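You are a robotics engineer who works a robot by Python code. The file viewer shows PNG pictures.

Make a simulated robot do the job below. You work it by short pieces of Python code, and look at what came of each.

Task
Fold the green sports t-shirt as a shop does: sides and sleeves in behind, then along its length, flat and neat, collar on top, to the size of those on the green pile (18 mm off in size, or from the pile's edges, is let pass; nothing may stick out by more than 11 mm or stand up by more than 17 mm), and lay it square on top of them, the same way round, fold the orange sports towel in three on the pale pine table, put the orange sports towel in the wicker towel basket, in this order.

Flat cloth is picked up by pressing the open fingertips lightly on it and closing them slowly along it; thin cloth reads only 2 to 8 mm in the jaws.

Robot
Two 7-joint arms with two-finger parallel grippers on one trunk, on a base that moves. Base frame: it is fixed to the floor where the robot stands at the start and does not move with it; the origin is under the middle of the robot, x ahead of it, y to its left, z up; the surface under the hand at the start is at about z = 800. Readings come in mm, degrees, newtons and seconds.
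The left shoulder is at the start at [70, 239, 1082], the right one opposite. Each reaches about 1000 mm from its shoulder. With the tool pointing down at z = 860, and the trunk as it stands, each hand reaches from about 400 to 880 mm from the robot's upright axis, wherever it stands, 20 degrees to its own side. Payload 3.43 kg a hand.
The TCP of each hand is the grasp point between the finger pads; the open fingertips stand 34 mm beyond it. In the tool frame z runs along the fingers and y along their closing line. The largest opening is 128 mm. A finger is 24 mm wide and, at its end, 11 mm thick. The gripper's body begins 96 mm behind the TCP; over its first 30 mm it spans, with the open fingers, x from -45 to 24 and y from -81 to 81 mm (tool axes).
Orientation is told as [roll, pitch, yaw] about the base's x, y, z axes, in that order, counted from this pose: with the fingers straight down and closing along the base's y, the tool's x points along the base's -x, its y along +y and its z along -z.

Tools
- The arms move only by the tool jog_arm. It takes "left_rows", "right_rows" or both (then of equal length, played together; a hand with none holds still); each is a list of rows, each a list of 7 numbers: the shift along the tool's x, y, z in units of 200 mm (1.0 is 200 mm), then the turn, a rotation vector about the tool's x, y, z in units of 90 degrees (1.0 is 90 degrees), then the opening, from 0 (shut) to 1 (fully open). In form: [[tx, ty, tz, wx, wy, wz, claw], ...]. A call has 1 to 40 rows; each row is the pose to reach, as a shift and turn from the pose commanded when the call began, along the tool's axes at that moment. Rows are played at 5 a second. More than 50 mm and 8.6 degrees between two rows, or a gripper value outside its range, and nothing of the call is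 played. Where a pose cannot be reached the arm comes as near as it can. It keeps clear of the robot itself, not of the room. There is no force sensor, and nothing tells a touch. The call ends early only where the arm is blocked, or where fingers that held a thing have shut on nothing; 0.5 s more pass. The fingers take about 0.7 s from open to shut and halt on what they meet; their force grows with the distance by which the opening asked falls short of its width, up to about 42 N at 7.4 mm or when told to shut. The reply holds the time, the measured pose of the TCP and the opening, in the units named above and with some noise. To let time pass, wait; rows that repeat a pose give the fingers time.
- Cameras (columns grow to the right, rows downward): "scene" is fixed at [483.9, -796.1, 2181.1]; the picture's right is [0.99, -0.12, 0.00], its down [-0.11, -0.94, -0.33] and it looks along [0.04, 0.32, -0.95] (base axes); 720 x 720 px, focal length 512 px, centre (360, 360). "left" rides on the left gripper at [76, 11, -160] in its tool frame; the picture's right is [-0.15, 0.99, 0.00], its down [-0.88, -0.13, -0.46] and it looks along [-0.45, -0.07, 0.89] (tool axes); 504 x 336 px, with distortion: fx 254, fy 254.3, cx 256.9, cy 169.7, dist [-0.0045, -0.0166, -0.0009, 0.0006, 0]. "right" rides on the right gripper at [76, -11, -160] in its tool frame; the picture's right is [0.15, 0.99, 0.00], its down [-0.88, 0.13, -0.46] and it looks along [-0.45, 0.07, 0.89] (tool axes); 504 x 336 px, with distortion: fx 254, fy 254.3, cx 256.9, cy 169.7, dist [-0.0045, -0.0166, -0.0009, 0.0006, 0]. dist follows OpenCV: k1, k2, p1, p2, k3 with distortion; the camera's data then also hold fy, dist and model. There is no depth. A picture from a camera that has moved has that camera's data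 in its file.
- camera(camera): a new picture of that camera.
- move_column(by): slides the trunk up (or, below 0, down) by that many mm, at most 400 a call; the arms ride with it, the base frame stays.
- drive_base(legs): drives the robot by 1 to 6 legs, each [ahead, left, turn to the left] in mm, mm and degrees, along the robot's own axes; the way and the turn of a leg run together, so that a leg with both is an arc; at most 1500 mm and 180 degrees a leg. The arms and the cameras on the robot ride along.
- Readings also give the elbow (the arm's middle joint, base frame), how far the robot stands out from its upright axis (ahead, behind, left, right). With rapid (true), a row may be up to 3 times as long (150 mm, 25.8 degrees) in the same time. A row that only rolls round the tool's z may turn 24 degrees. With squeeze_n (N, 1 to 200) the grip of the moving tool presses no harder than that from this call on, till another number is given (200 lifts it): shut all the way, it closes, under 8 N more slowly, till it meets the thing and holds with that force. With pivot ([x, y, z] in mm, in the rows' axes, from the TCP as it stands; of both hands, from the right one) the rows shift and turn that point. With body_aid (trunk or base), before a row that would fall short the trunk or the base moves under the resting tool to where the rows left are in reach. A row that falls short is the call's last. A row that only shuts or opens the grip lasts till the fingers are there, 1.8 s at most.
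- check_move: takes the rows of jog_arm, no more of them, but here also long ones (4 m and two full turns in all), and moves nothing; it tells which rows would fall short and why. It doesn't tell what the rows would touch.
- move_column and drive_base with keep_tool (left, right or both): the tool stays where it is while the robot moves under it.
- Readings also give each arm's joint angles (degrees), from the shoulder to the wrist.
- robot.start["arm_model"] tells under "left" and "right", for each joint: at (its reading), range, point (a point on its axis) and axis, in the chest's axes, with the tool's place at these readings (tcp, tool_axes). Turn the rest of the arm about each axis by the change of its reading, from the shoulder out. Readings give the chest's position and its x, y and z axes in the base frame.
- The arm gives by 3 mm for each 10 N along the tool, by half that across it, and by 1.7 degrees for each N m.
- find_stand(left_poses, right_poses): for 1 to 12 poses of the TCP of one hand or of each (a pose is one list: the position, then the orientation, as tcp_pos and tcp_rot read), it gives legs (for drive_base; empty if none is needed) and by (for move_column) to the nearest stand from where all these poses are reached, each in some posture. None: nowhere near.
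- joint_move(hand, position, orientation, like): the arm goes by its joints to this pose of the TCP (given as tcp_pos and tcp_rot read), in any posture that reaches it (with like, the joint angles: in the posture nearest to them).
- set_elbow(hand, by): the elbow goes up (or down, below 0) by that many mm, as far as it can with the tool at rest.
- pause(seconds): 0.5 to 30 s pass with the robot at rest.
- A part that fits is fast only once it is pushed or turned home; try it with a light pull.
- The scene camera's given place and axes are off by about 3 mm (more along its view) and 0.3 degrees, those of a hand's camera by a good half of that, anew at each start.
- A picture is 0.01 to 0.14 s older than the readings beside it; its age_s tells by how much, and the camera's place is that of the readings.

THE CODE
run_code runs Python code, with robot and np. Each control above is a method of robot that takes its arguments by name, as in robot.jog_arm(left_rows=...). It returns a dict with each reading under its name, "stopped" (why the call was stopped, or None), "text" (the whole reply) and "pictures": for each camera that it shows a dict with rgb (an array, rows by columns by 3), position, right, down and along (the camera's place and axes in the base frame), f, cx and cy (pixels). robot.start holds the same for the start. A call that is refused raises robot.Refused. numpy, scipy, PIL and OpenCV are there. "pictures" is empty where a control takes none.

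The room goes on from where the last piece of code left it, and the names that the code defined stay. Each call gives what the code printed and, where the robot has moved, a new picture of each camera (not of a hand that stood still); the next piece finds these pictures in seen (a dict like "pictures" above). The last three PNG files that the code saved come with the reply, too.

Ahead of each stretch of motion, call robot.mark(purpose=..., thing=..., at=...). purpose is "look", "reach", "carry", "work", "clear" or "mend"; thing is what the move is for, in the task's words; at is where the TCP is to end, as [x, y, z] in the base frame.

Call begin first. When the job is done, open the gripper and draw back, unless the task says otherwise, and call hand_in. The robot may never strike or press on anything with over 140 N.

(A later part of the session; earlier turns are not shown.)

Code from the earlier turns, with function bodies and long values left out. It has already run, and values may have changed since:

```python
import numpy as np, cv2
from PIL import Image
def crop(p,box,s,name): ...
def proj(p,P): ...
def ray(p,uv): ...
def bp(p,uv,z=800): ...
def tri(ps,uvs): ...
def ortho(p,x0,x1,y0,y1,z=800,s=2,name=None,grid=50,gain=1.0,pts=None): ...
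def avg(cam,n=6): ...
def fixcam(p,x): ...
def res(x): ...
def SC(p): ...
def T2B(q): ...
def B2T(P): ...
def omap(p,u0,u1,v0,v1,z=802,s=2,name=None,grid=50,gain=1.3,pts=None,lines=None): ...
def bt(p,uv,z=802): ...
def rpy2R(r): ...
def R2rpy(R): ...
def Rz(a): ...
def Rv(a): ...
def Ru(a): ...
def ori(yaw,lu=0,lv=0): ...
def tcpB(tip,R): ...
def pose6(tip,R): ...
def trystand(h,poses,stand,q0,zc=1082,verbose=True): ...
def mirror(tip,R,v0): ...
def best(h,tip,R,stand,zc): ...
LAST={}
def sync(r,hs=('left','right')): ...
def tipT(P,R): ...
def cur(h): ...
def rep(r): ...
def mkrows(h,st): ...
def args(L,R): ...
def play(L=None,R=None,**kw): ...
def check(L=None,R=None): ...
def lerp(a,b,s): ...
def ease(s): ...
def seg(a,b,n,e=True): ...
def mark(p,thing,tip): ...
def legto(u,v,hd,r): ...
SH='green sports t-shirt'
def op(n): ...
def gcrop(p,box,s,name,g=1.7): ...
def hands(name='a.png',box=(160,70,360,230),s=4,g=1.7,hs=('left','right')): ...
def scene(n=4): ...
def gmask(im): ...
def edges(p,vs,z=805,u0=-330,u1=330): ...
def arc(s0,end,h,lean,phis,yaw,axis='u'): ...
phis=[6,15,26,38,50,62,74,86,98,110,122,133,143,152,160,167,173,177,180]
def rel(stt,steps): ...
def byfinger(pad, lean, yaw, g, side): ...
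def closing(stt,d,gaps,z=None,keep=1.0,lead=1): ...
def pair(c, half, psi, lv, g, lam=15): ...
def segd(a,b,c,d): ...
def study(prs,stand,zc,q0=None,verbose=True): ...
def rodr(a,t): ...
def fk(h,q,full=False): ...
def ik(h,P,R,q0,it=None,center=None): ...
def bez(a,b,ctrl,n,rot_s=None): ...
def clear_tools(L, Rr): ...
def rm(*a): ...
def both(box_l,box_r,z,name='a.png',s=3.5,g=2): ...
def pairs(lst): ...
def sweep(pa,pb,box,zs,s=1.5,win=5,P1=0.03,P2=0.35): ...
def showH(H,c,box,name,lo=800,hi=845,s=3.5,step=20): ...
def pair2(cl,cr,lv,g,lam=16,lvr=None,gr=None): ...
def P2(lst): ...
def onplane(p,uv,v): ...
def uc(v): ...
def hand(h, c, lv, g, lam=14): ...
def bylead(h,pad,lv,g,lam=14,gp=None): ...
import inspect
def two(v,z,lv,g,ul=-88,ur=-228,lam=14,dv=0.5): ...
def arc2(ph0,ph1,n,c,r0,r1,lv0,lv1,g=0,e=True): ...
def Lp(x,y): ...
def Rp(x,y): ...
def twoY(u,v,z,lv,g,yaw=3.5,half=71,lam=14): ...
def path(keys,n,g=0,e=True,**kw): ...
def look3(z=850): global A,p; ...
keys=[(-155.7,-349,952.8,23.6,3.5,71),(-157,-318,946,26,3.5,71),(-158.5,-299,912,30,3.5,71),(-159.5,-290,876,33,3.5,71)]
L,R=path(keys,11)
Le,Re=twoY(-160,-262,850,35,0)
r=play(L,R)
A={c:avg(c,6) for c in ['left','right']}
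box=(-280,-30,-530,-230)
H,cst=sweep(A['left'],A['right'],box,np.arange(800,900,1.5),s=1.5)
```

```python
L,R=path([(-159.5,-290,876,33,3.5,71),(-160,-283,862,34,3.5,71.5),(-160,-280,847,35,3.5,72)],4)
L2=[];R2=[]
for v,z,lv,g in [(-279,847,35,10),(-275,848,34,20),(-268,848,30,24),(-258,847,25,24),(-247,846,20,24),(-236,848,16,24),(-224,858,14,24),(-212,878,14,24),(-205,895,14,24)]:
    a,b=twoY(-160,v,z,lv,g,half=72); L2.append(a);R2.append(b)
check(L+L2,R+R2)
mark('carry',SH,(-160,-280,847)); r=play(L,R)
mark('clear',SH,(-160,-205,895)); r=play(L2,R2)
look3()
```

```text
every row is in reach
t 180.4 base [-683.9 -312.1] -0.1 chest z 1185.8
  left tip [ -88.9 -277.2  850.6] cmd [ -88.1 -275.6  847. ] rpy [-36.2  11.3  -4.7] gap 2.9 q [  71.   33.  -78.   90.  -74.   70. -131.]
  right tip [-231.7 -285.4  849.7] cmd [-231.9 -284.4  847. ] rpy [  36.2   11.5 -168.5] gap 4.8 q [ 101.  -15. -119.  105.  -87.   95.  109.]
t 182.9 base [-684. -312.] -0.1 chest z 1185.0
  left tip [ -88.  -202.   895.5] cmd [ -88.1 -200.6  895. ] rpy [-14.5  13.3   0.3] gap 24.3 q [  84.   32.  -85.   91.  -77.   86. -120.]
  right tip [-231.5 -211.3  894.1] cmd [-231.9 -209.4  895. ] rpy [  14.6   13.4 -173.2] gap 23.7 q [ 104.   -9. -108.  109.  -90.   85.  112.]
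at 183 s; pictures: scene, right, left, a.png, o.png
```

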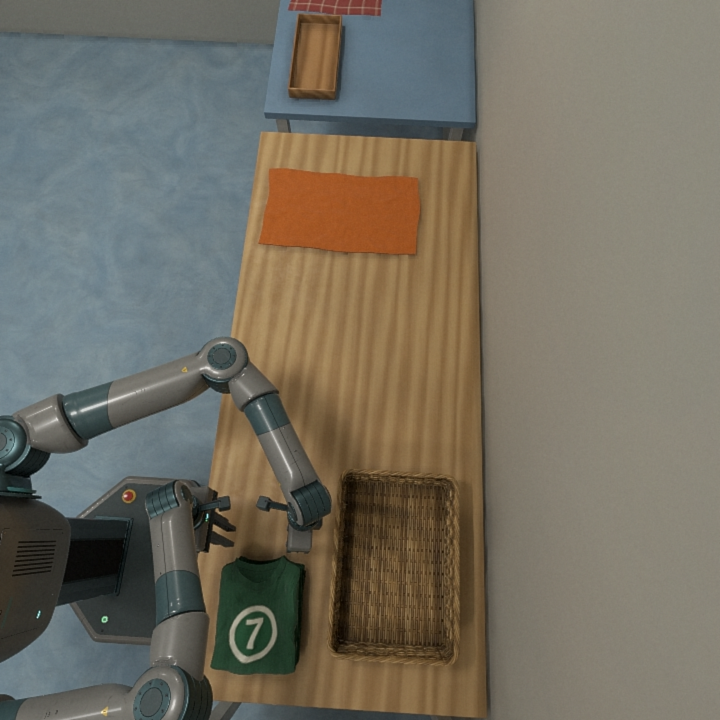

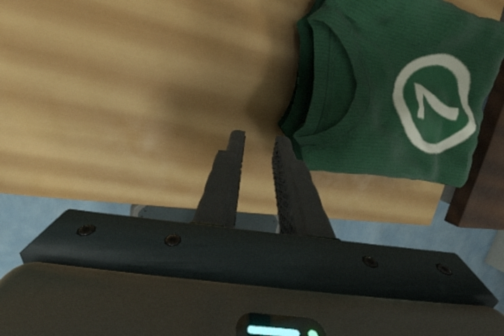

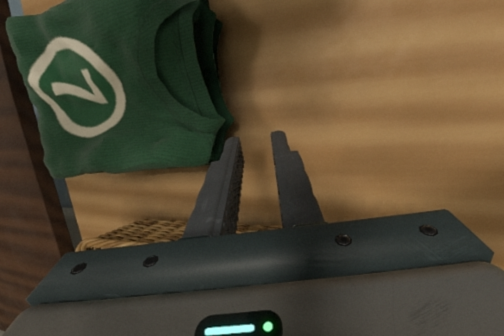

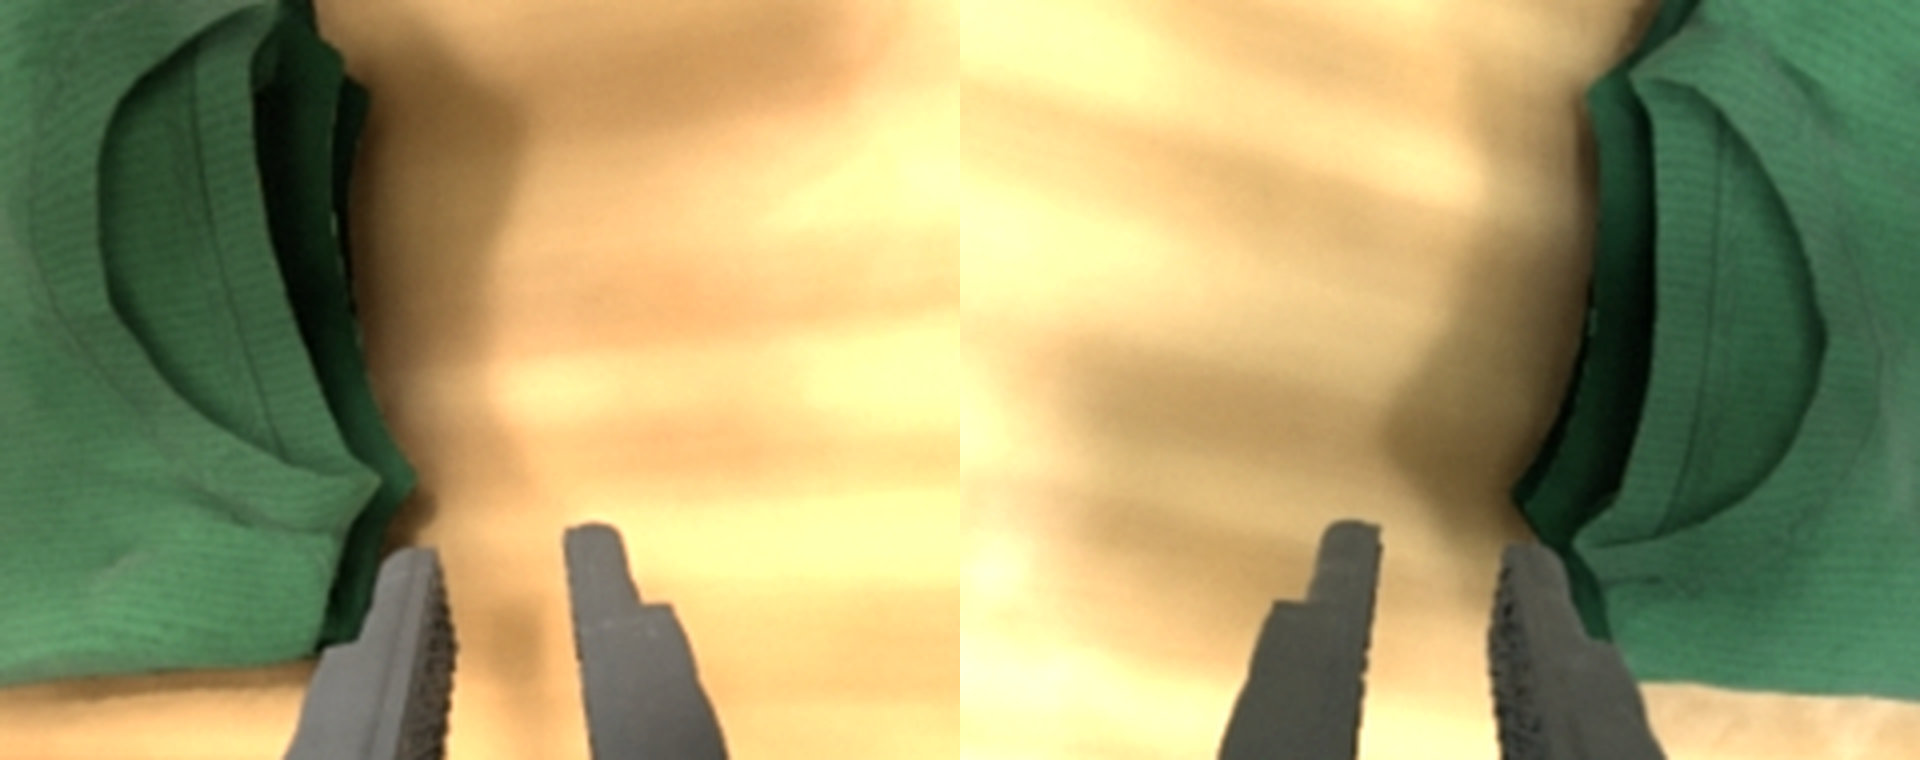

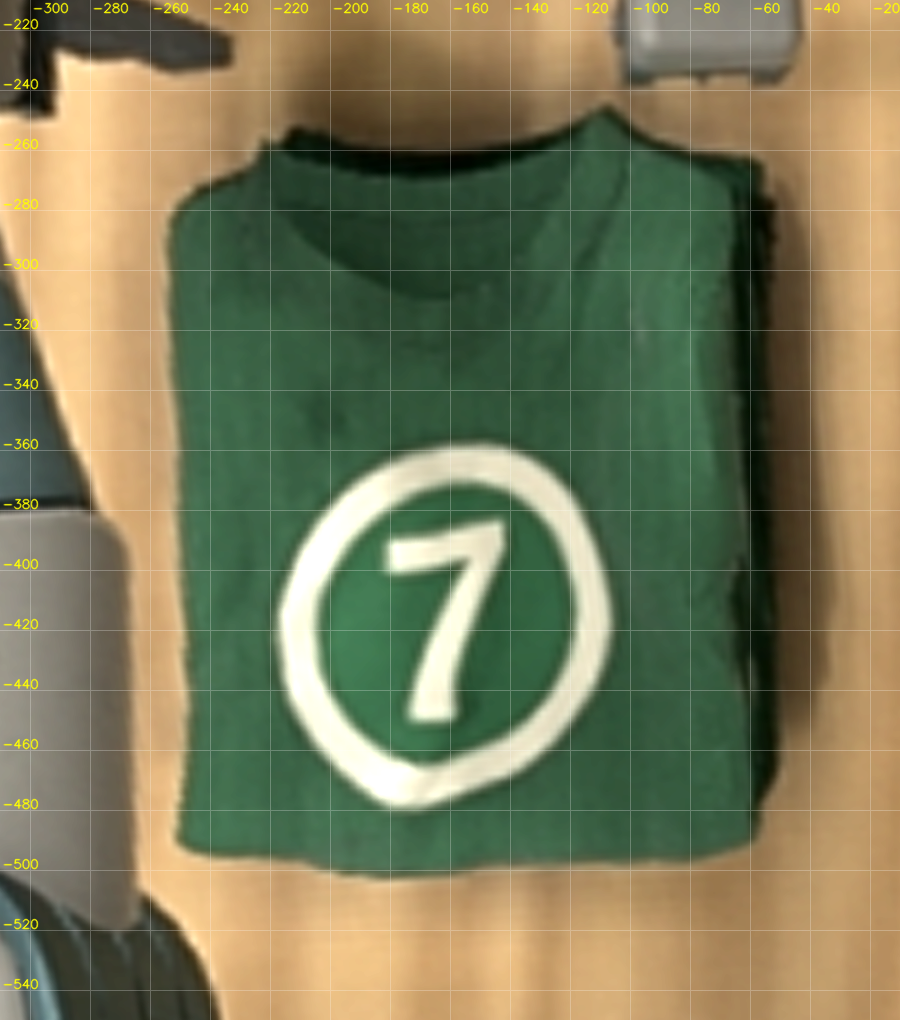

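```python
A={c:avg(c,10) for c in ['left','right']}
for c in A: print(c,B2T(A[c]['position']))
box=(-280,-30,-530,-230)
H,cst=sweep(A['left'],A['right'],box,np.arange(800,895,1.0),s=1.5)
showH(H,cst,box,'a.png',lo=820,hi=890,s=3.5)
gcrop(A['left'],(0,0,260,200),4,'l.png',2.0); gcrop(A['right'],(260,0,504,200),4,'r.png',2.0)
```

```text
left [-119.5 -142.5 1094.6]
right [-208.5 -147.9 1091.1]
at 183 s; pictures: a.png, l.png, r.png
```

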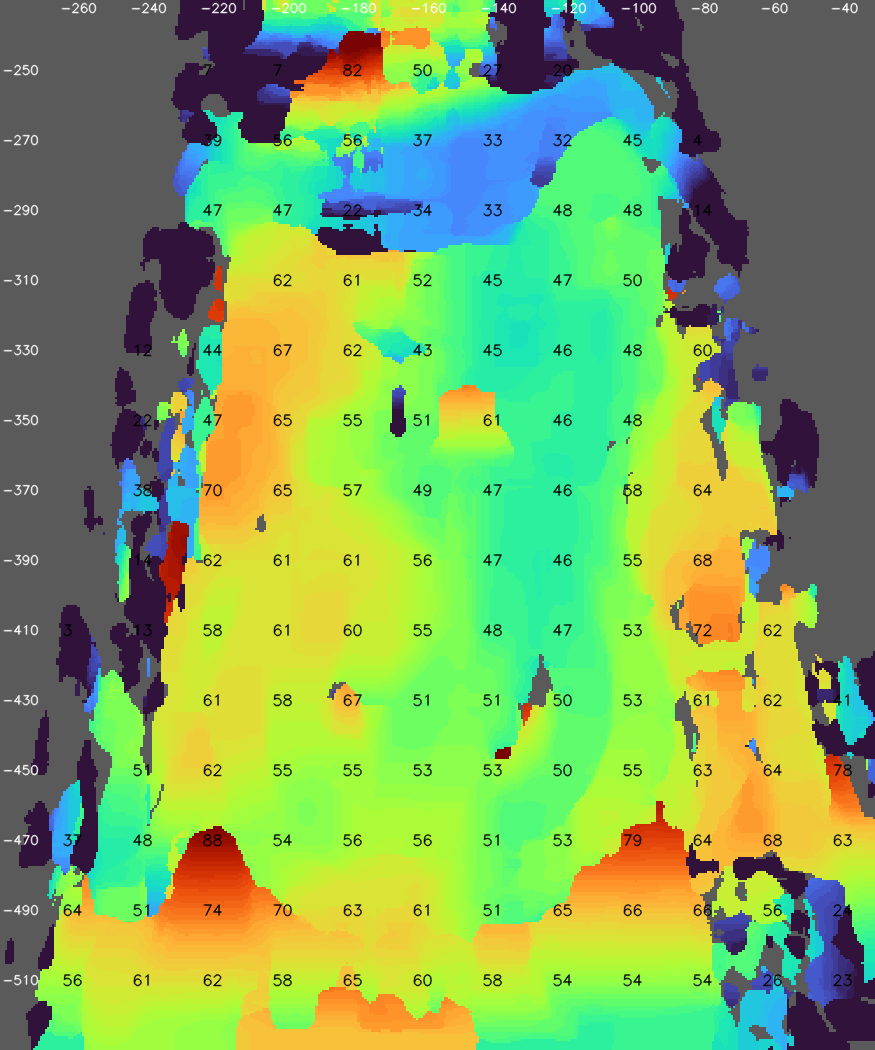

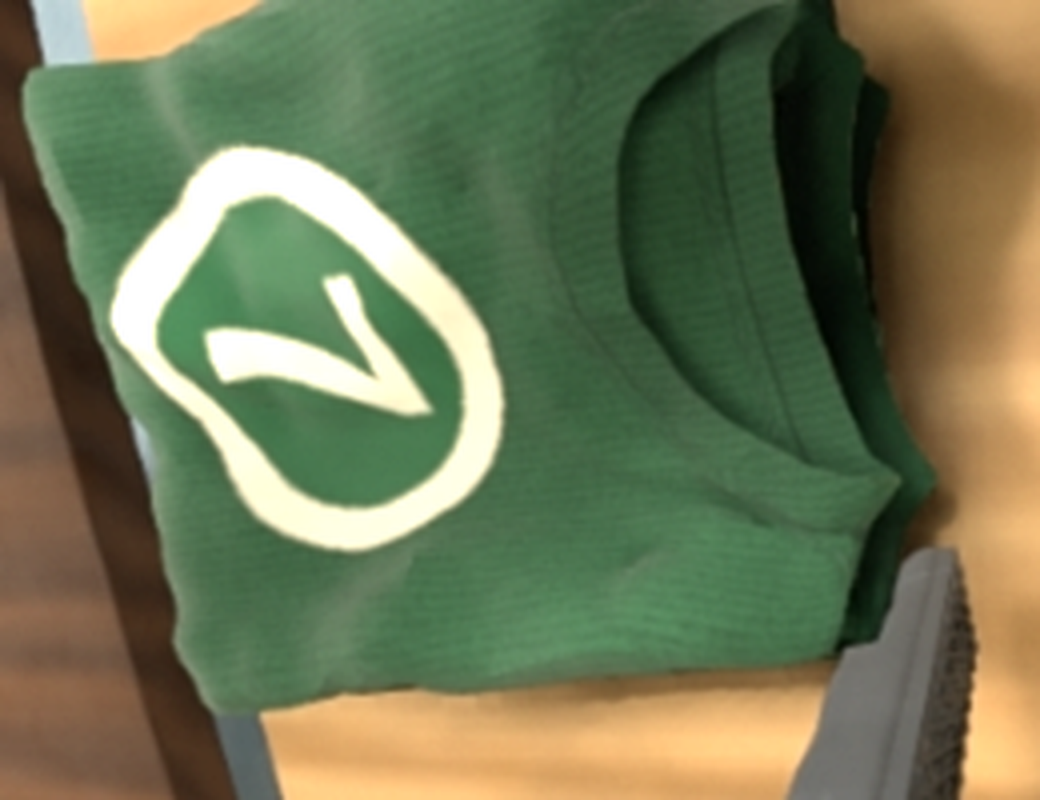

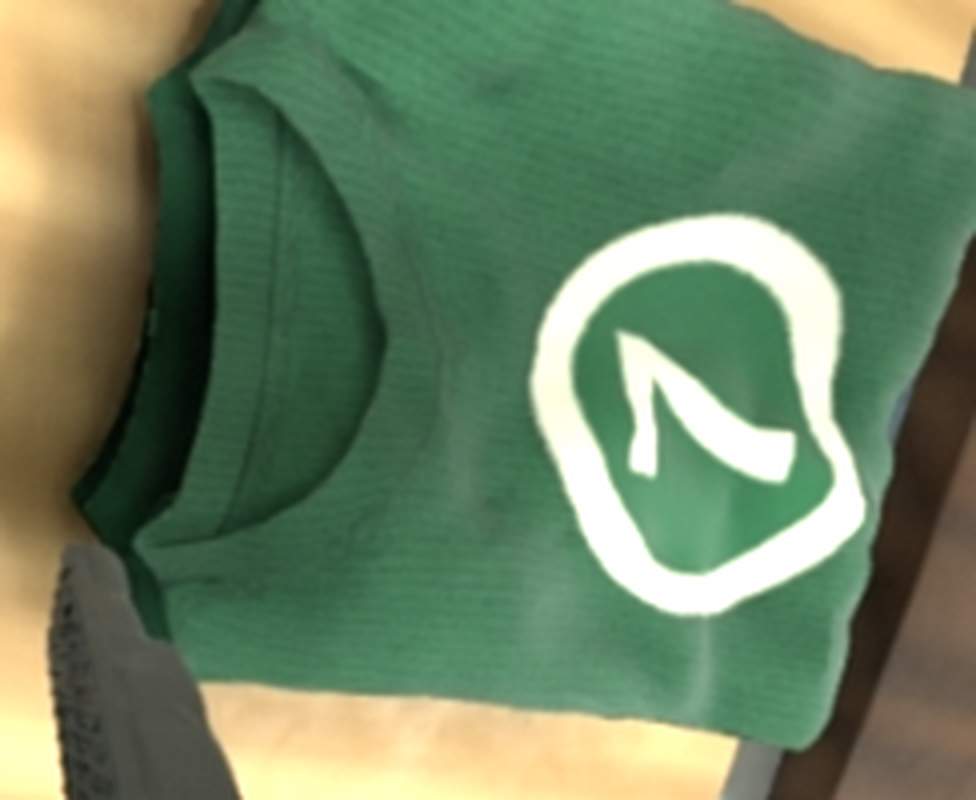

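```python
def TW(v,z,lv=0,g=40,ul=-82,ur=-214,lam=14): return two(v,z,lv,g,ul=ul,ur=ur,lam=lam,dv=0)
L0,R0s=cur('left'),cur('right')
a,b=TW(-355,884)
L=bez(L0,a,(-84,-340,925),7); R=bez(R0s,b,(-218,-340,925),7)
def add(v,z,**k):
    a,b=TW(v,z,**k); L.append(a); R.append(b)
for z in (866,855,849,849,858,880): add(-355,z)
add(-380,895); add(-412,895); add(-430,882)
for z in (866,855,850,850,858,884): add(-430,z)
a,b=TW(-385,1040,g=40,ul=-88,ur=-228)
L+=bez(L[-1],a,(-84,-430,980),6); R+=bez(R[-1],b,(-218,-430,980),6)
check(L,R); print(clear_tools(L,R).min())
mark('work',SH,(-148,-430,850))
r=play(L,R)
def hmap(name='a.png',box=(-280,-30,-530,-230),n=10):
    global A,H,cst
    A={c:avg(c,n) for c in ['left','right']}
    H,cst=sweep(A['left'],A['right'],box,np.arange(800,890,1.0),s=1.5)
    showH(H,cst,box,name,lo=820,hi=890,s=3.5)
hmap()
omap(A['left'],-280,-30,-530,-230,z=853,s=3,name='l.png',grid=20,gain=2.2); omap(A['right'],-280,-30,-530,-230,z=853,s=3,name='r.png',grid=20,gain=2.2)
Image.fromarray(np.hstack([op('r.png'),op('l.png')])).save('c.png'); rm('l.png','r.png')
```

```text
every row is in reach
30.0
t 189.8 base [-684. -312.] -0.1 chest z 1184.9
  left tip [ -88.2 -387.7 1040.2] cmd [ -88. -385. 1040.] rpy [ 0.3 13.9  0.1] gap 40.3 q [ 100.    1.  -87.   67.  -70.  102. -111.]
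  right tip [-227.4 -386.6 1039.5] cmd [-228. -385. 1040.] rpy [   0.1   14.  -179.9] gap 38.7 q [ 121.   27. -101.  133.  -82.   78.  104.]
at 190 s; pictures: scene, right, left, a.png, c.png
```

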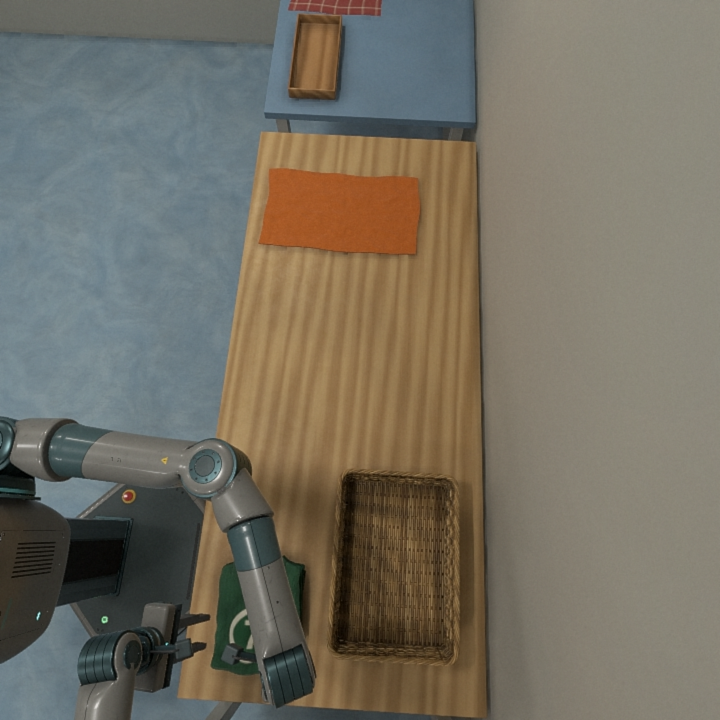

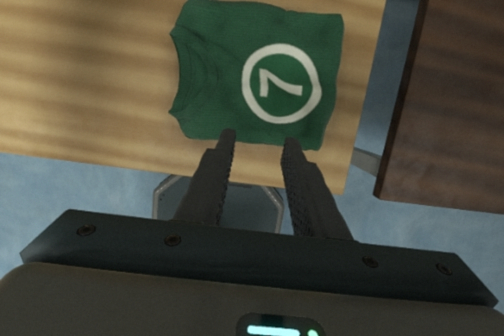

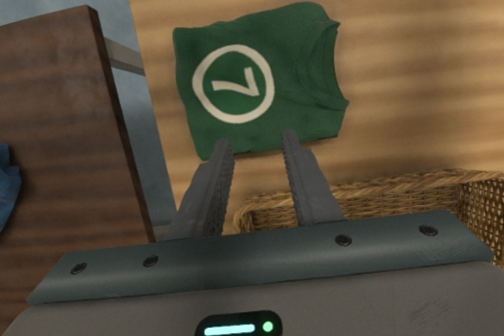

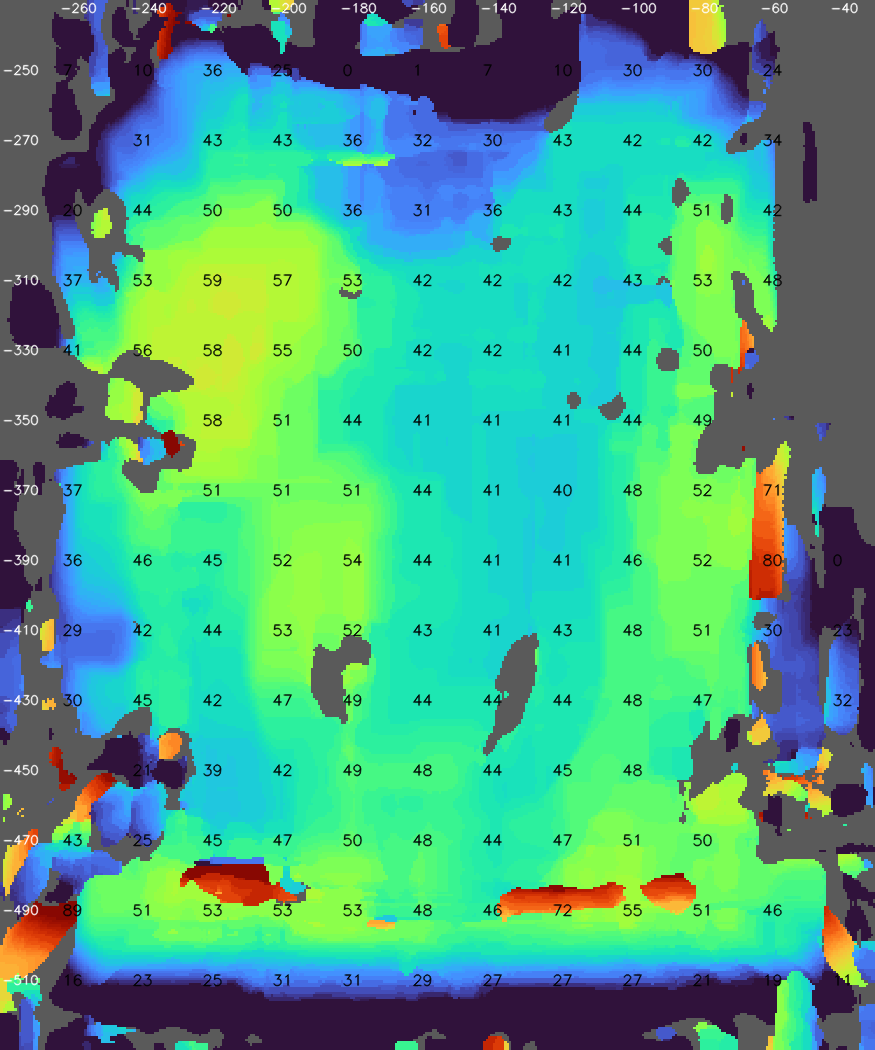

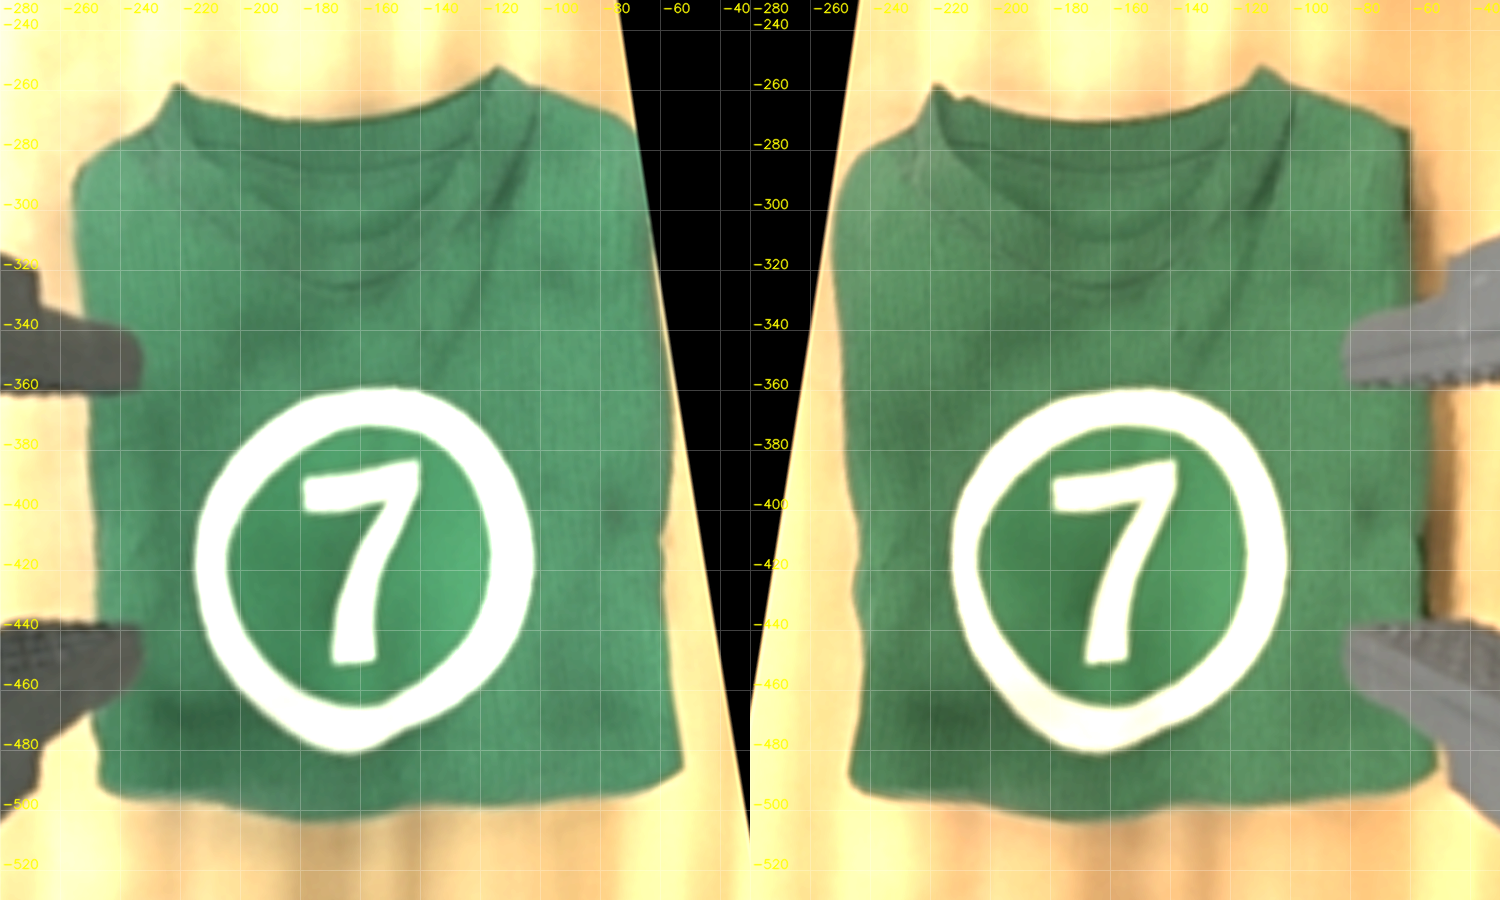

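```python
L0,R0s=cur('left'),cur('right')
a,b=TW(-314,882,g=22,ul=-78,ur=-218,lam=16)
L=bez(L0,a,(-80,-320,990),7); R=bez(R0s,b,(-220,-320,990),7)
for z in (864,854,848,848,857,878): add(-314,z,g=22,ul=-78,ur=-218,lam=16)
add(-340,890,g=22,ul=-78,ur=-208,lam=17); add(-375,890,g=22,ul=-78,ur=-198,lam=18)
for z in (876,858,848,848,857,876): add(-392,z,g=22,ul=-78,ur=-194,lam=18)
add(-420,888,g=16,ul=-84,ur=-196,lam=18,lv=3); add(-460,888,g=12,ul=-88,ur=-200,lam=18,lv=6)
for z in (876,859,849,849,858,880): add(-480,z,g=12,ul=-90,ur=-203,lam=18,lv=8)
a,b=TW(-375,1040,g=60,ul=-88,ur=-228,lam=14)
L+=bez(L[-1],a,(-89,-470,990),7); R+=bez(R[-1],b,(-210,-470,990),7)
print(len(L)); check(L,R); print(clear_tools(L,R).min())
```

```text
36
every row is in reach
37.0
at 190 s; pictures: scene
```

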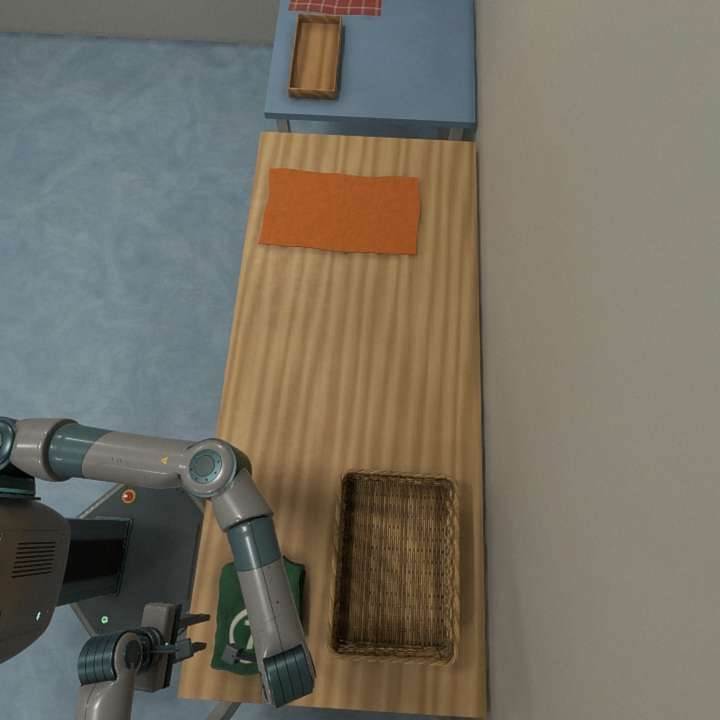

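```python
mark('work',SH,(-147,-480,849))
r=play(L,R)
hmap()
omap(A['left'],-280,-30,-530,-230,z=850,s=3,name='l.png',grid=20,gain=2.2); omap(A['right'],-280,-30,-530,-230,z=850,s=3,name='r.png',grid=20,gain=2.2)
Image.fromarray(np.hstack([op('r.png'),op('l.png')])).save('c.png'); rm('l.png','r.png')
```

```text
t 198.2 base [-684. -312.] -0.1 chest z 1185.3
  left tip [ -88.7 -376.6 1039.5] cmd [ -88. -375. 1040.] rpy [ 0.  14.  -0.1] gap 60.2 q [  99.    2.  -86.   69.  -70.  103. -111.]
  right tip [-227.8 -376.1 1038.9] cmd [-228. -375. 1040.] rpy [  -0.1   14.1 -180. ] gap 59.5 q [ 125.   24. -106.  133.  -81.   73.  104.]
at 198 s; pictures: scene, right, left, a.png, c.png
```

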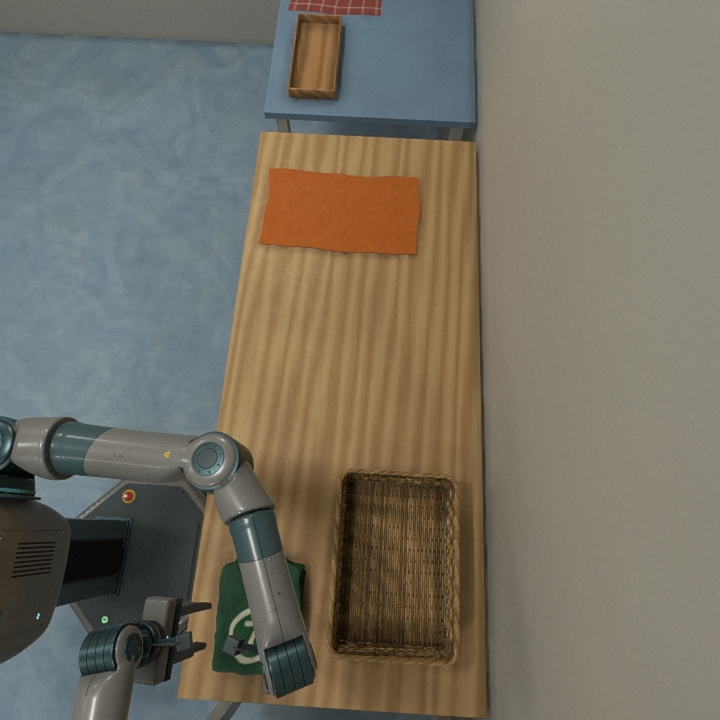

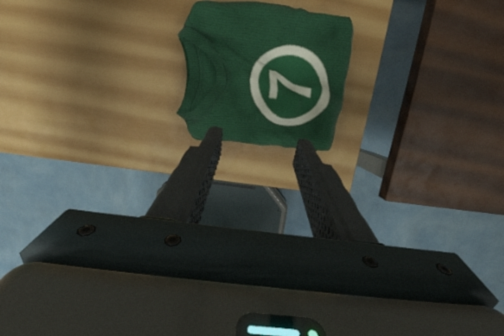

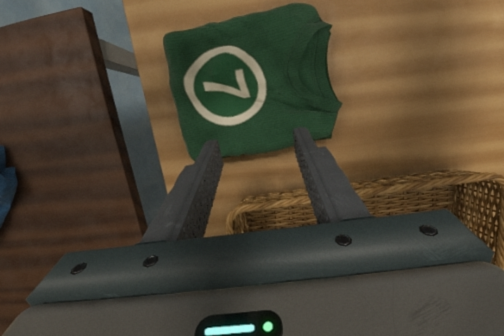

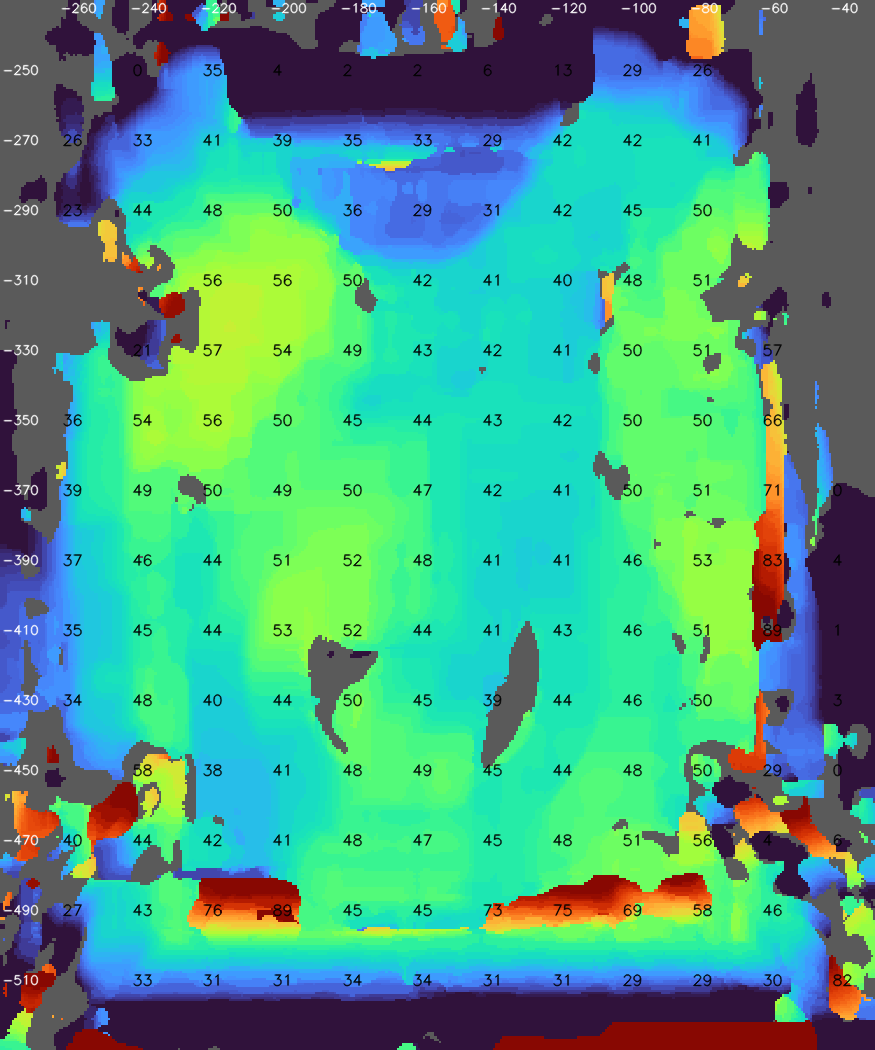

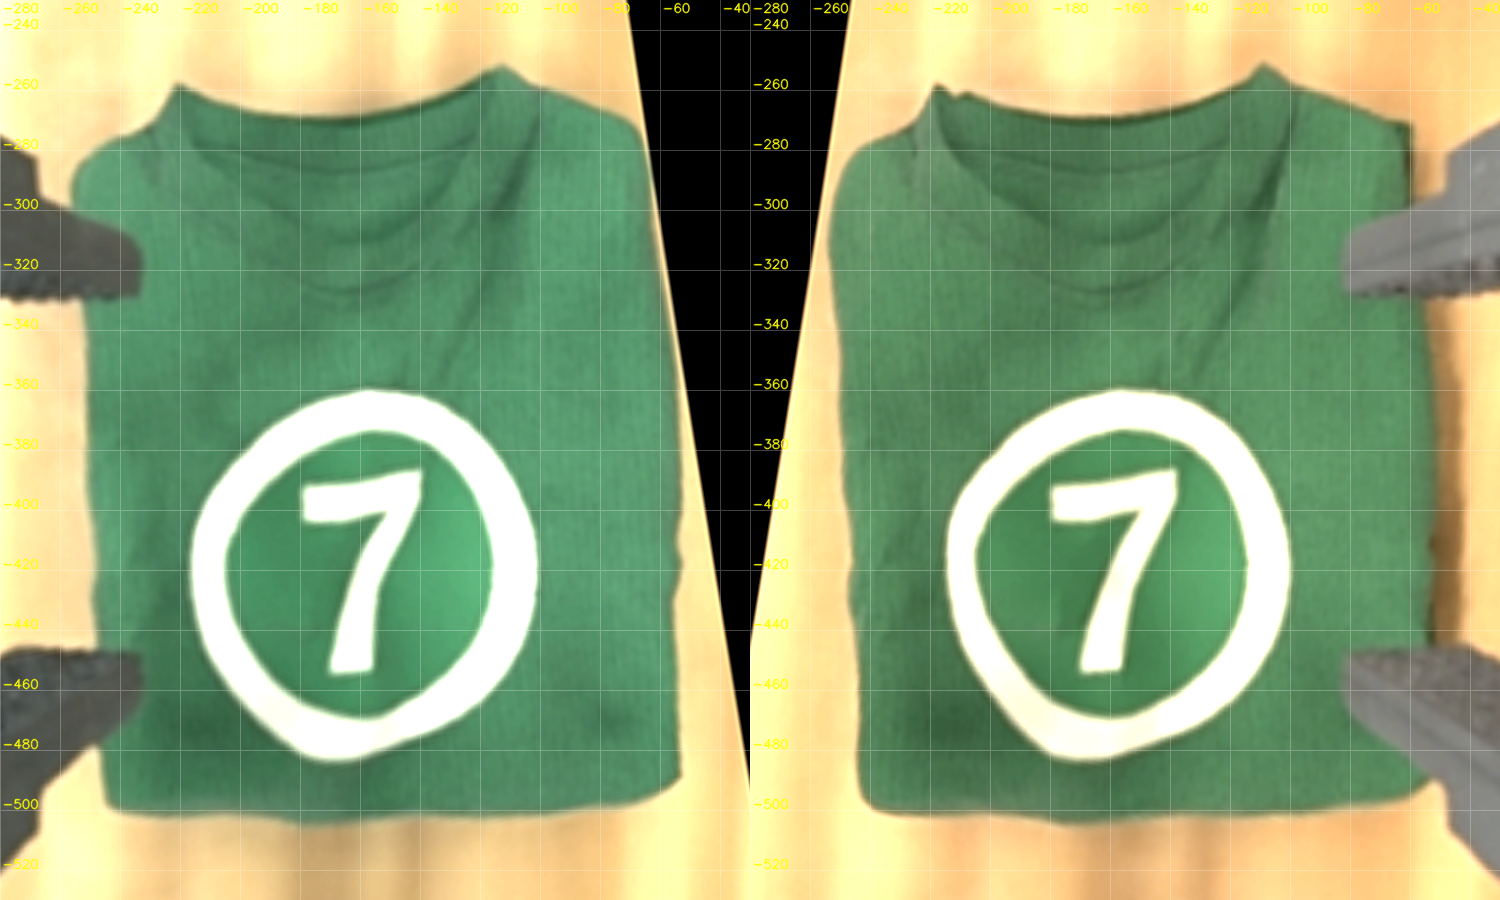

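```python
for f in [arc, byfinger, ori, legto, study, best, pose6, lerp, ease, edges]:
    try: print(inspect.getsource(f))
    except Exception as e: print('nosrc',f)
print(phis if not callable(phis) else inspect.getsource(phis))
p=scene(10)
omap(p,-340,260,580,980,z=802,s=2,name='o.png',grid=50,gain=1.3)
```

```text
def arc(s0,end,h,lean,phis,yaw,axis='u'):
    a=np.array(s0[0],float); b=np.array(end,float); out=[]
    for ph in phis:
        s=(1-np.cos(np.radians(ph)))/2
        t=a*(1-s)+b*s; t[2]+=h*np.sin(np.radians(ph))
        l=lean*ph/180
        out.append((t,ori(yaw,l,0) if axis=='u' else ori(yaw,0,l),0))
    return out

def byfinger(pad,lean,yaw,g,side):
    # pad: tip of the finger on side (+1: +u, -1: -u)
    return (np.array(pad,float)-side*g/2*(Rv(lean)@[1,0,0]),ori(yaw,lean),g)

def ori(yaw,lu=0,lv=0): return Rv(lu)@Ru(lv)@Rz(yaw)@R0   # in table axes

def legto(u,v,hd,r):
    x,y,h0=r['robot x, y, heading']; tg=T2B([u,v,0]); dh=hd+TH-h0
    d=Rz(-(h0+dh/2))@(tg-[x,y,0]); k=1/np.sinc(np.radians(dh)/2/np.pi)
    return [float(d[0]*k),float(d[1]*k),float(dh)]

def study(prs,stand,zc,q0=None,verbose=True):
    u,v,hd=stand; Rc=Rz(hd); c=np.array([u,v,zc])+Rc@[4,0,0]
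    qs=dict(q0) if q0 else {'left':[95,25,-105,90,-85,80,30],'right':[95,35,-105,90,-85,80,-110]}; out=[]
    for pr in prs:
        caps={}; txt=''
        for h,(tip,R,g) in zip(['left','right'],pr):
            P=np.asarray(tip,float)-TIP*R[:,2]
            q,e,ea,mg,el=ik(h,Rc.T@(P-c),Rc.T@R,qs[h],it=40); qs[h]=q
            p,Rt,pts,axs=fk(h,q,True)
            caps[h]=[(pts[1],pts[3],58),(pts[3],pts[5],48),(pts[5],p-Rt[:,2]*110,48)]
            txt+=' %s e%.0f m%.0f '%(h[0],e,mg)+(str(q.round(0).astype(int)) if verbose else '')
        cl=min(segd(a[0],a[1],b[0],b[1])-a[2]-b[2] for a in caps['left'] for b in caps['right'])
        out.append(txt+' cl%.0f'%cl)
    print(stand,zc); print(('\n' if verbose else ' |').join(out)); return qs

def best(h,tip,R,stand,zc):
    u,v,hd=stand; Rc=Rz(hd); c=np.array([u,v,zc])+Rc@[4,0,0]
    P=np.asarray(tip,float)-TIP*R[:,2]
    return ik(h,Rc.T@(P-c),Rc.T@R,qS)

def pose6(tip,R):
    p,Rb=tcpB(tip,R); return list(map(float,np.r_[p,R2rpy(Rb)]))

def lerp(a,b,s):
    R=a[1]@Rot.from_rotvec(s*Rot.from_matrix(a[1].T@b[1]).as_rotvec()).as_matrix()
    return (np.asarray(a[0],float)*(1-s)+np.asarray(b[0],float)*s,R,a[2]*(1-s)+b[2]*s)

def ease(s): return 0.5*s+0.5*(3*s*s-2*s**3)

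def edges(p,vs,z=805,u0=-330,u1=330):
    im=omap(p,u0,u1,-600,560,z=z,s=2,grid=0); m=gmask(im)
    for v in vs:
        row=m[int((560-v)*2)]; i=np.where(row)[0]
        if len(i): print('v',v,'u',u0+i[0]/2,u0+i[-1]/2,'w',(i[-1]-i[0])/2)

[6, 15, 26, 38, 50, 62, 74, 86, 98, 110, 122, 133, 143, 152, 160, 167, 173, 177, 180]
at 198 s; pictures: o.png
```

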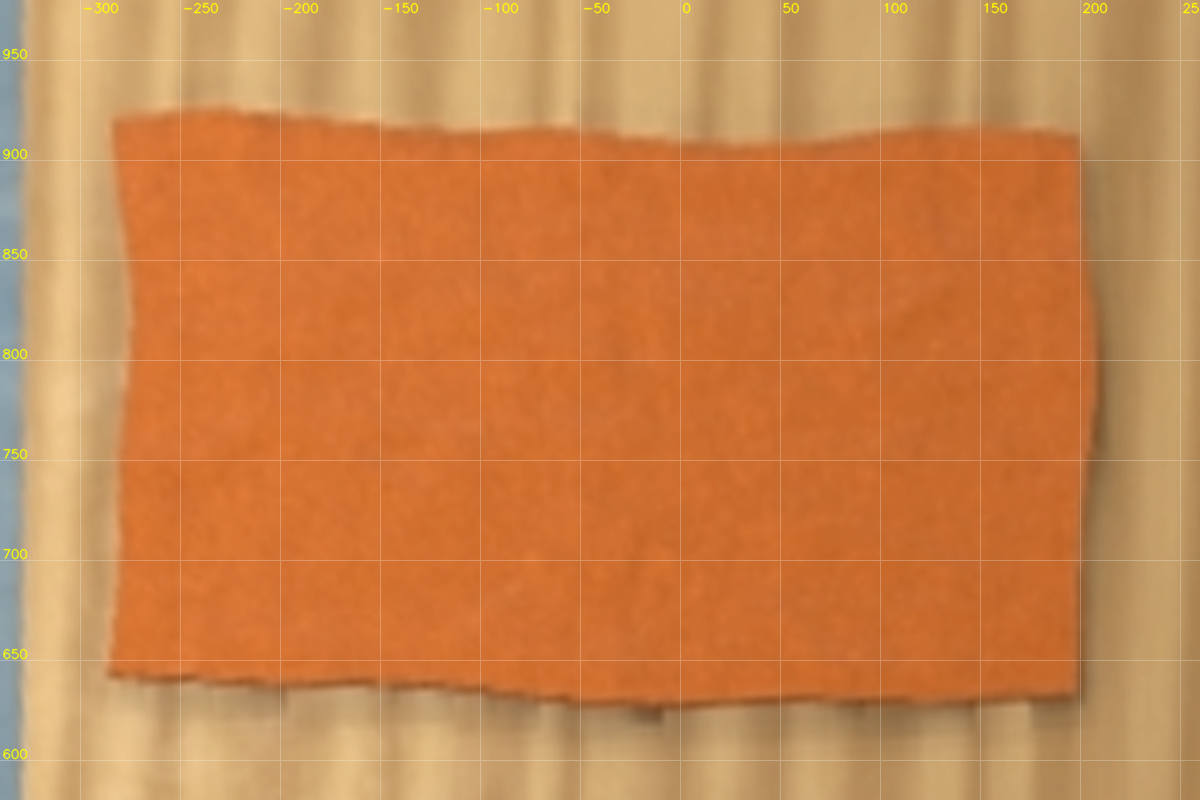

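```python
print(LAST['text'][-900:])
def TP(u,z,lu,g,vl=888,vr=657,yl=90,yr=90): return (np.array([u,vl,z],float),ori(yl,lu),g),(np.array([u,vr,z],float),ori(yr,lu),g)
print(ori(90,30)[:,2])
prs=[TP(176,801,0,36),TP(50,890,-20,0),TP(-62,810,-40,0),TP(-120,815,-15,0),TP(-260,801,0,36),TP(-120,890,20,0),TP(0,815,40,0),TP(60,820,15,0),TP(30,801,14,40)]
q0={'left':[95,25,-105,90,-85,80,30],'right':[95,35,-105,90,-85,80,60]}
for ub in (-620,-650,-680):
    for zc in (1130,1185):
        study(prs,(ub,772,0),zc,q0=q0,verbose=False)
```

```text
t: 198.2
left_tcp_pos: [303.0, -958.9, 1072.5]
left_tcp_rot: [0.0, 14.0, -10.3]
left_finger_gap: 60.2
left_joint angles: [99.2, 2.5, -85.8, 68.6, -70.1, 102.8, -111.0]
left_elbow: [247.0, -650.0, 1256.0]
right_tcp_pos: [149.9, -930.9, 1071.9]
right_tcp_rot: [-0.1, 14.1, 169.8]
right_finger_gap: 59.5
right_joint angles: [124.6, 24.5, -105.6, 132.7, -80.8, 72.6, 104.3]
right_elbow: [54.0, -1239.0, 1407.0]
left joints allow a turn about the tool's z of: [60.0, -310.0]
right joints allow a turn about the tool's z of: [70.0, -270.0]
trunk travel left (down, up): [-666.0, 274.0]
robot x, y, heading: [-279.5, -788.5, -10.3]
stands out: [720.0, 300.0, 310.0, 460.0]
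chest position: [-273.1, -787.2, 1185.3]
chest axes: [[0.9845, -0.1751, -0.0044], [0.1751, 0.9846, 0.0007], [0.0042, -0.0015, 1.0]]
[-0.5  0.  -0.9]
(-620, 772, 0) 1130
 l e0 m31  r e0 m31  cl135 | l e0 m39  r e0 m6  cl135 | l e0 m8  r e0 m1  cl135 | l e0 m13  r e0 m13  cl135 | l e0 m2  r e0 m2  cl135 | l e0 m30  r e0 m17  cl135 | l e0 m7  r e0 m9  cl135 | l e0 m26  r e0 m28  cl135 | l e0 m29  r e0 m31  cl135
(-620, 772, 0) 1185
 l e0 m30  r e0 m30  cl135 | l e0 m39  r e0 m7  cl135 | l e0 m11  r e0 m1  cl135 | l e0 m15  r e0 m0  cl135 | l e0 m4  r e0 m4  cl135 | l e0 m31  r e0 m20  cl135 | l e0 m8  r e0 m8  cl135 | l e0 m28  r e0 m29  cl135 | l e0 m31  r e0 m33  cl135
(-650, 772, 0) 1130
 l e0 m9  r e0 m9  cl135 | l e0 m41  r e0 m10  cl135 | l e0 m13  r e0 m2  cl135 | l e0 m18  r e0 m0  cl135 | l e0 m6  r e0 m6  cl135 | l e0 m28  r e0 m20  cl135 | l e2 m0  r e2 m0  cl136 | l e0 m15  r e0 m16  cl135 | l e0 m29  r e0 m31  cl135
(-650, 772, 0) 1185
 l e4 m8  r e4 m8  cl137 | l e0 m43  r e0 m8  cl135 | l e0 m12  r e0 m2  cl135 | l e0 m20  r e0 m0  cl135 | l e0 m9  r e0 m9  cl135 | l e0 m30  r e0 m16  cl135 | l e9 m1  r e9 m2  cl139 | l e0 m26  r e0 m28  cl135 | l e0 m30  r e0 m31  cl135
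(-680, 772, 0) 1130
 l e19 m8  r e19 m8  cl142 | l e0 m41  r e0 m14  cl135 | l e0 m17  r e0 m4  cl135 | l e0 m23  r e0 m0  cl135 | l e0 m11  r e0 m4  cl135 | l e0 m26  r e0 m21  cl135 | l e22 m0  r e22 m0  cl144 | l e0 m22  r e0 m22  cl135 | l e0 m25  r e0 m26  cl135
(-680, 772, 0) 1185
 l e22 m8  r e22 m8  cl144 | l e0 m43  r e0 m12  cl135 | l e0 m14  r e0 m5  cl135 | l e0 m25  r e0 m1  cl135 | l e0 m13  r e0 m7  cl135 | l e0 m28  r e0 m19  cl135 | l e28 m3  r e28 m4  cl146 | l e0 m22  r e0 m23  cl135 | l e0 m28  r e0 m28  cl135
at 198 s; pictures: none, as the robot has not moved
```

```python
def TP(u,z,lu,g,vl=888,vr=657,du=0): return (np.array([u+du,vl,z],float),ori(90,lu),g),(np.array([u-du,vr,z],float),ori(-90,lu),g)
prs=[TP(176,801,0,36),TP(50,890,-20,0),TP(-62,810,-38,0),TP(-120,815,-15,0),TP(-200,850,-5,30),TP(-260,801,0,36),TP(-120,890,20,0),TP(0,815,35,0),TP(60,820,15,0),TP(30,801,14,40)]
q0={'left':[95,25,-105,90,-85,80,30],'right':[95,25,-105,90,-85,80,30]}
_=study(prs,(-632,772,0),1185,q0=q0)
_=study(prs,(-632,772,0),1140,q0=q0)
print([(j['range']) for j in robot.start['arm_model']['left']['joints']] if 'joints' in robot.start['arm_model']['left'] else robot.start['arm_model']['left'].keys())
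```

```text
(-632, 772, 0) 1185
 l e0 m26 [ 83   3 -99  29 -85  79 -64] r e0 m26 [ 83   3 -99  30 -85  79 -64] cl135
 l e0 m41 [  94   29 -102  102 -109   74  -13] r e0 m41 [  94   29 -102  102 -109   74  -13] cl135
 l e0 m14 [  81   32 -110  130 -150   87   18] r e0 m14 [  81   32 -110  130 -150   87   18] cl135
 l e0 m17 [  86   33 -105  127 -118   81    9] r e0 m17 [  86   33 -105  127 -119   80    9] cl135
 l e0 m10 [  91   33 -105  134 -104   80   13] r e0 m10 [  91   33 -105  134 -104   80   13] cl135
 l e0 m6 [  83   32 -106  138 -109   82   18] r e0 m6 [  83   32 -106  138 -109   82   18] cl135
 l e0 m31 [  96   28 -106   99  -68   84  -23] r e0 m30 [  95   28 -104   99  -69   85  -23] cl135
 l e0 m13 [  84    7 -111   40  -59  102  -59] r e0 m13 [  84    7 -111   40  -59  102  -59] cl135
 l e0 m28 [  87   13 -105   55  -73   87  -50] r e0 m28 [  87   13 -105   55  -73   87  -50] cl135
 l e0 m31 [  86   17 -104   66  -77   84  -43] r e0 m31 [  86   17 -104   66  -77   84  -44] cl135
(-632, 772, 0) 1140
 l e0 m28 [  87    5 -100   34  -83   82  -62] r e0 m28 [  87    5 -100   34  -83   82  -62] cl135
 l e0 m39 [  98   29 -102  103 -104   76  -14] r e0 m40 [  99   29 -102  103 -104   75  -14] cl135
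 l e0 m11 [  87   32 -110  133 -143   87   19] r e0 m11 [  87   32 -110  133 -143   87   19] cl135
 l e0 m15 [  92   33 -105  129 -112   80    9] r e0 m15 [  92   33 -105  129 -112   80    9] cl135
 l e0 m9 [  98   33 -104  135  -97   80   13] r e0 m9 [  98   33 -104  135  -97   79   13] cl135
 l e0 m4 [  90   32 -105  140 -101   80   19] r e0 m4 [  90   32 -105  140 -101   80   19] cl135
 l e0 m29 [ 101   28 -106  100  -63   86  -23] r e0 m30 [ 101   28 -106  100  -63   85  -24] cl135
 l e0 m12 [  89    8 -113   44  -55  103  -57] r e0 m12 [  89    8 -113   44  -55  103  -57] cl135
 l e0 m26 [  92   14 -106   57  -70   89  -49] r e0 m26 [  92   14 -106   57  -70   89  -49] cl135
 l e0 m29 [  91   18 -105   68  -73   86  -43] r e0 m29 [  91   18 -105   68  -73   86  -43] cl135
dict_keys(['at', 'range', 'point', 'axis', 'slides', 'tcp', 'tool_axes'])
at 198 s; pictures: none, as the robot has not moved
```

```python
TO='orange sports towel'
leg=legto(-630,772,0,LAST); print(leg)
mark('reach',TO,(-104,709,1040))
r=robot.drive_base(legs=[leg]); sync(r); rep(r)
A={c:avg(c,6) for c in ['left','right']}
omap(A['right'],-340,60,580,980,z=802,s=2,name='r.png',grid=50,gain=1.5); omap(A['left'],-140,260,580,980,z=802,s=2,name='l.png',grid=50,gain=1.5)
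Image.fromarray(np.hstack([op('r.png'),op('l.png')])).save('c.png'); rm('l.png','r.png')
p=scene(10); omap(p,-310,-10,-550,-210,z=842,s=3,name='o.png',grid=20,gain=1.7)
```

```text
[53.00429431537782, 1084.0957132826445, 0.10000000000000142]
t 203.9 base [-636.1  790.2] 0.7 chest z 1185.2
  left tip [ -41.1  725.4 1039.5] cmd [ -41.1  725.4 1039.5] rpy [ 0.1 14.   0.3] gap 60.2 q [  99.    2.  -86.   69.  -70.  103. -111.]
  right tip [-180.5  724.5 1039. ] cmd [-180.5  724.5 1039. ] rpy [  -0.2   14.1 -179.7] gap 59.5 q [ 125.   24. -106.  133.  -81.   73.  104.]
at 204 s; pictures: scene, right, left, c.png, o.png
```

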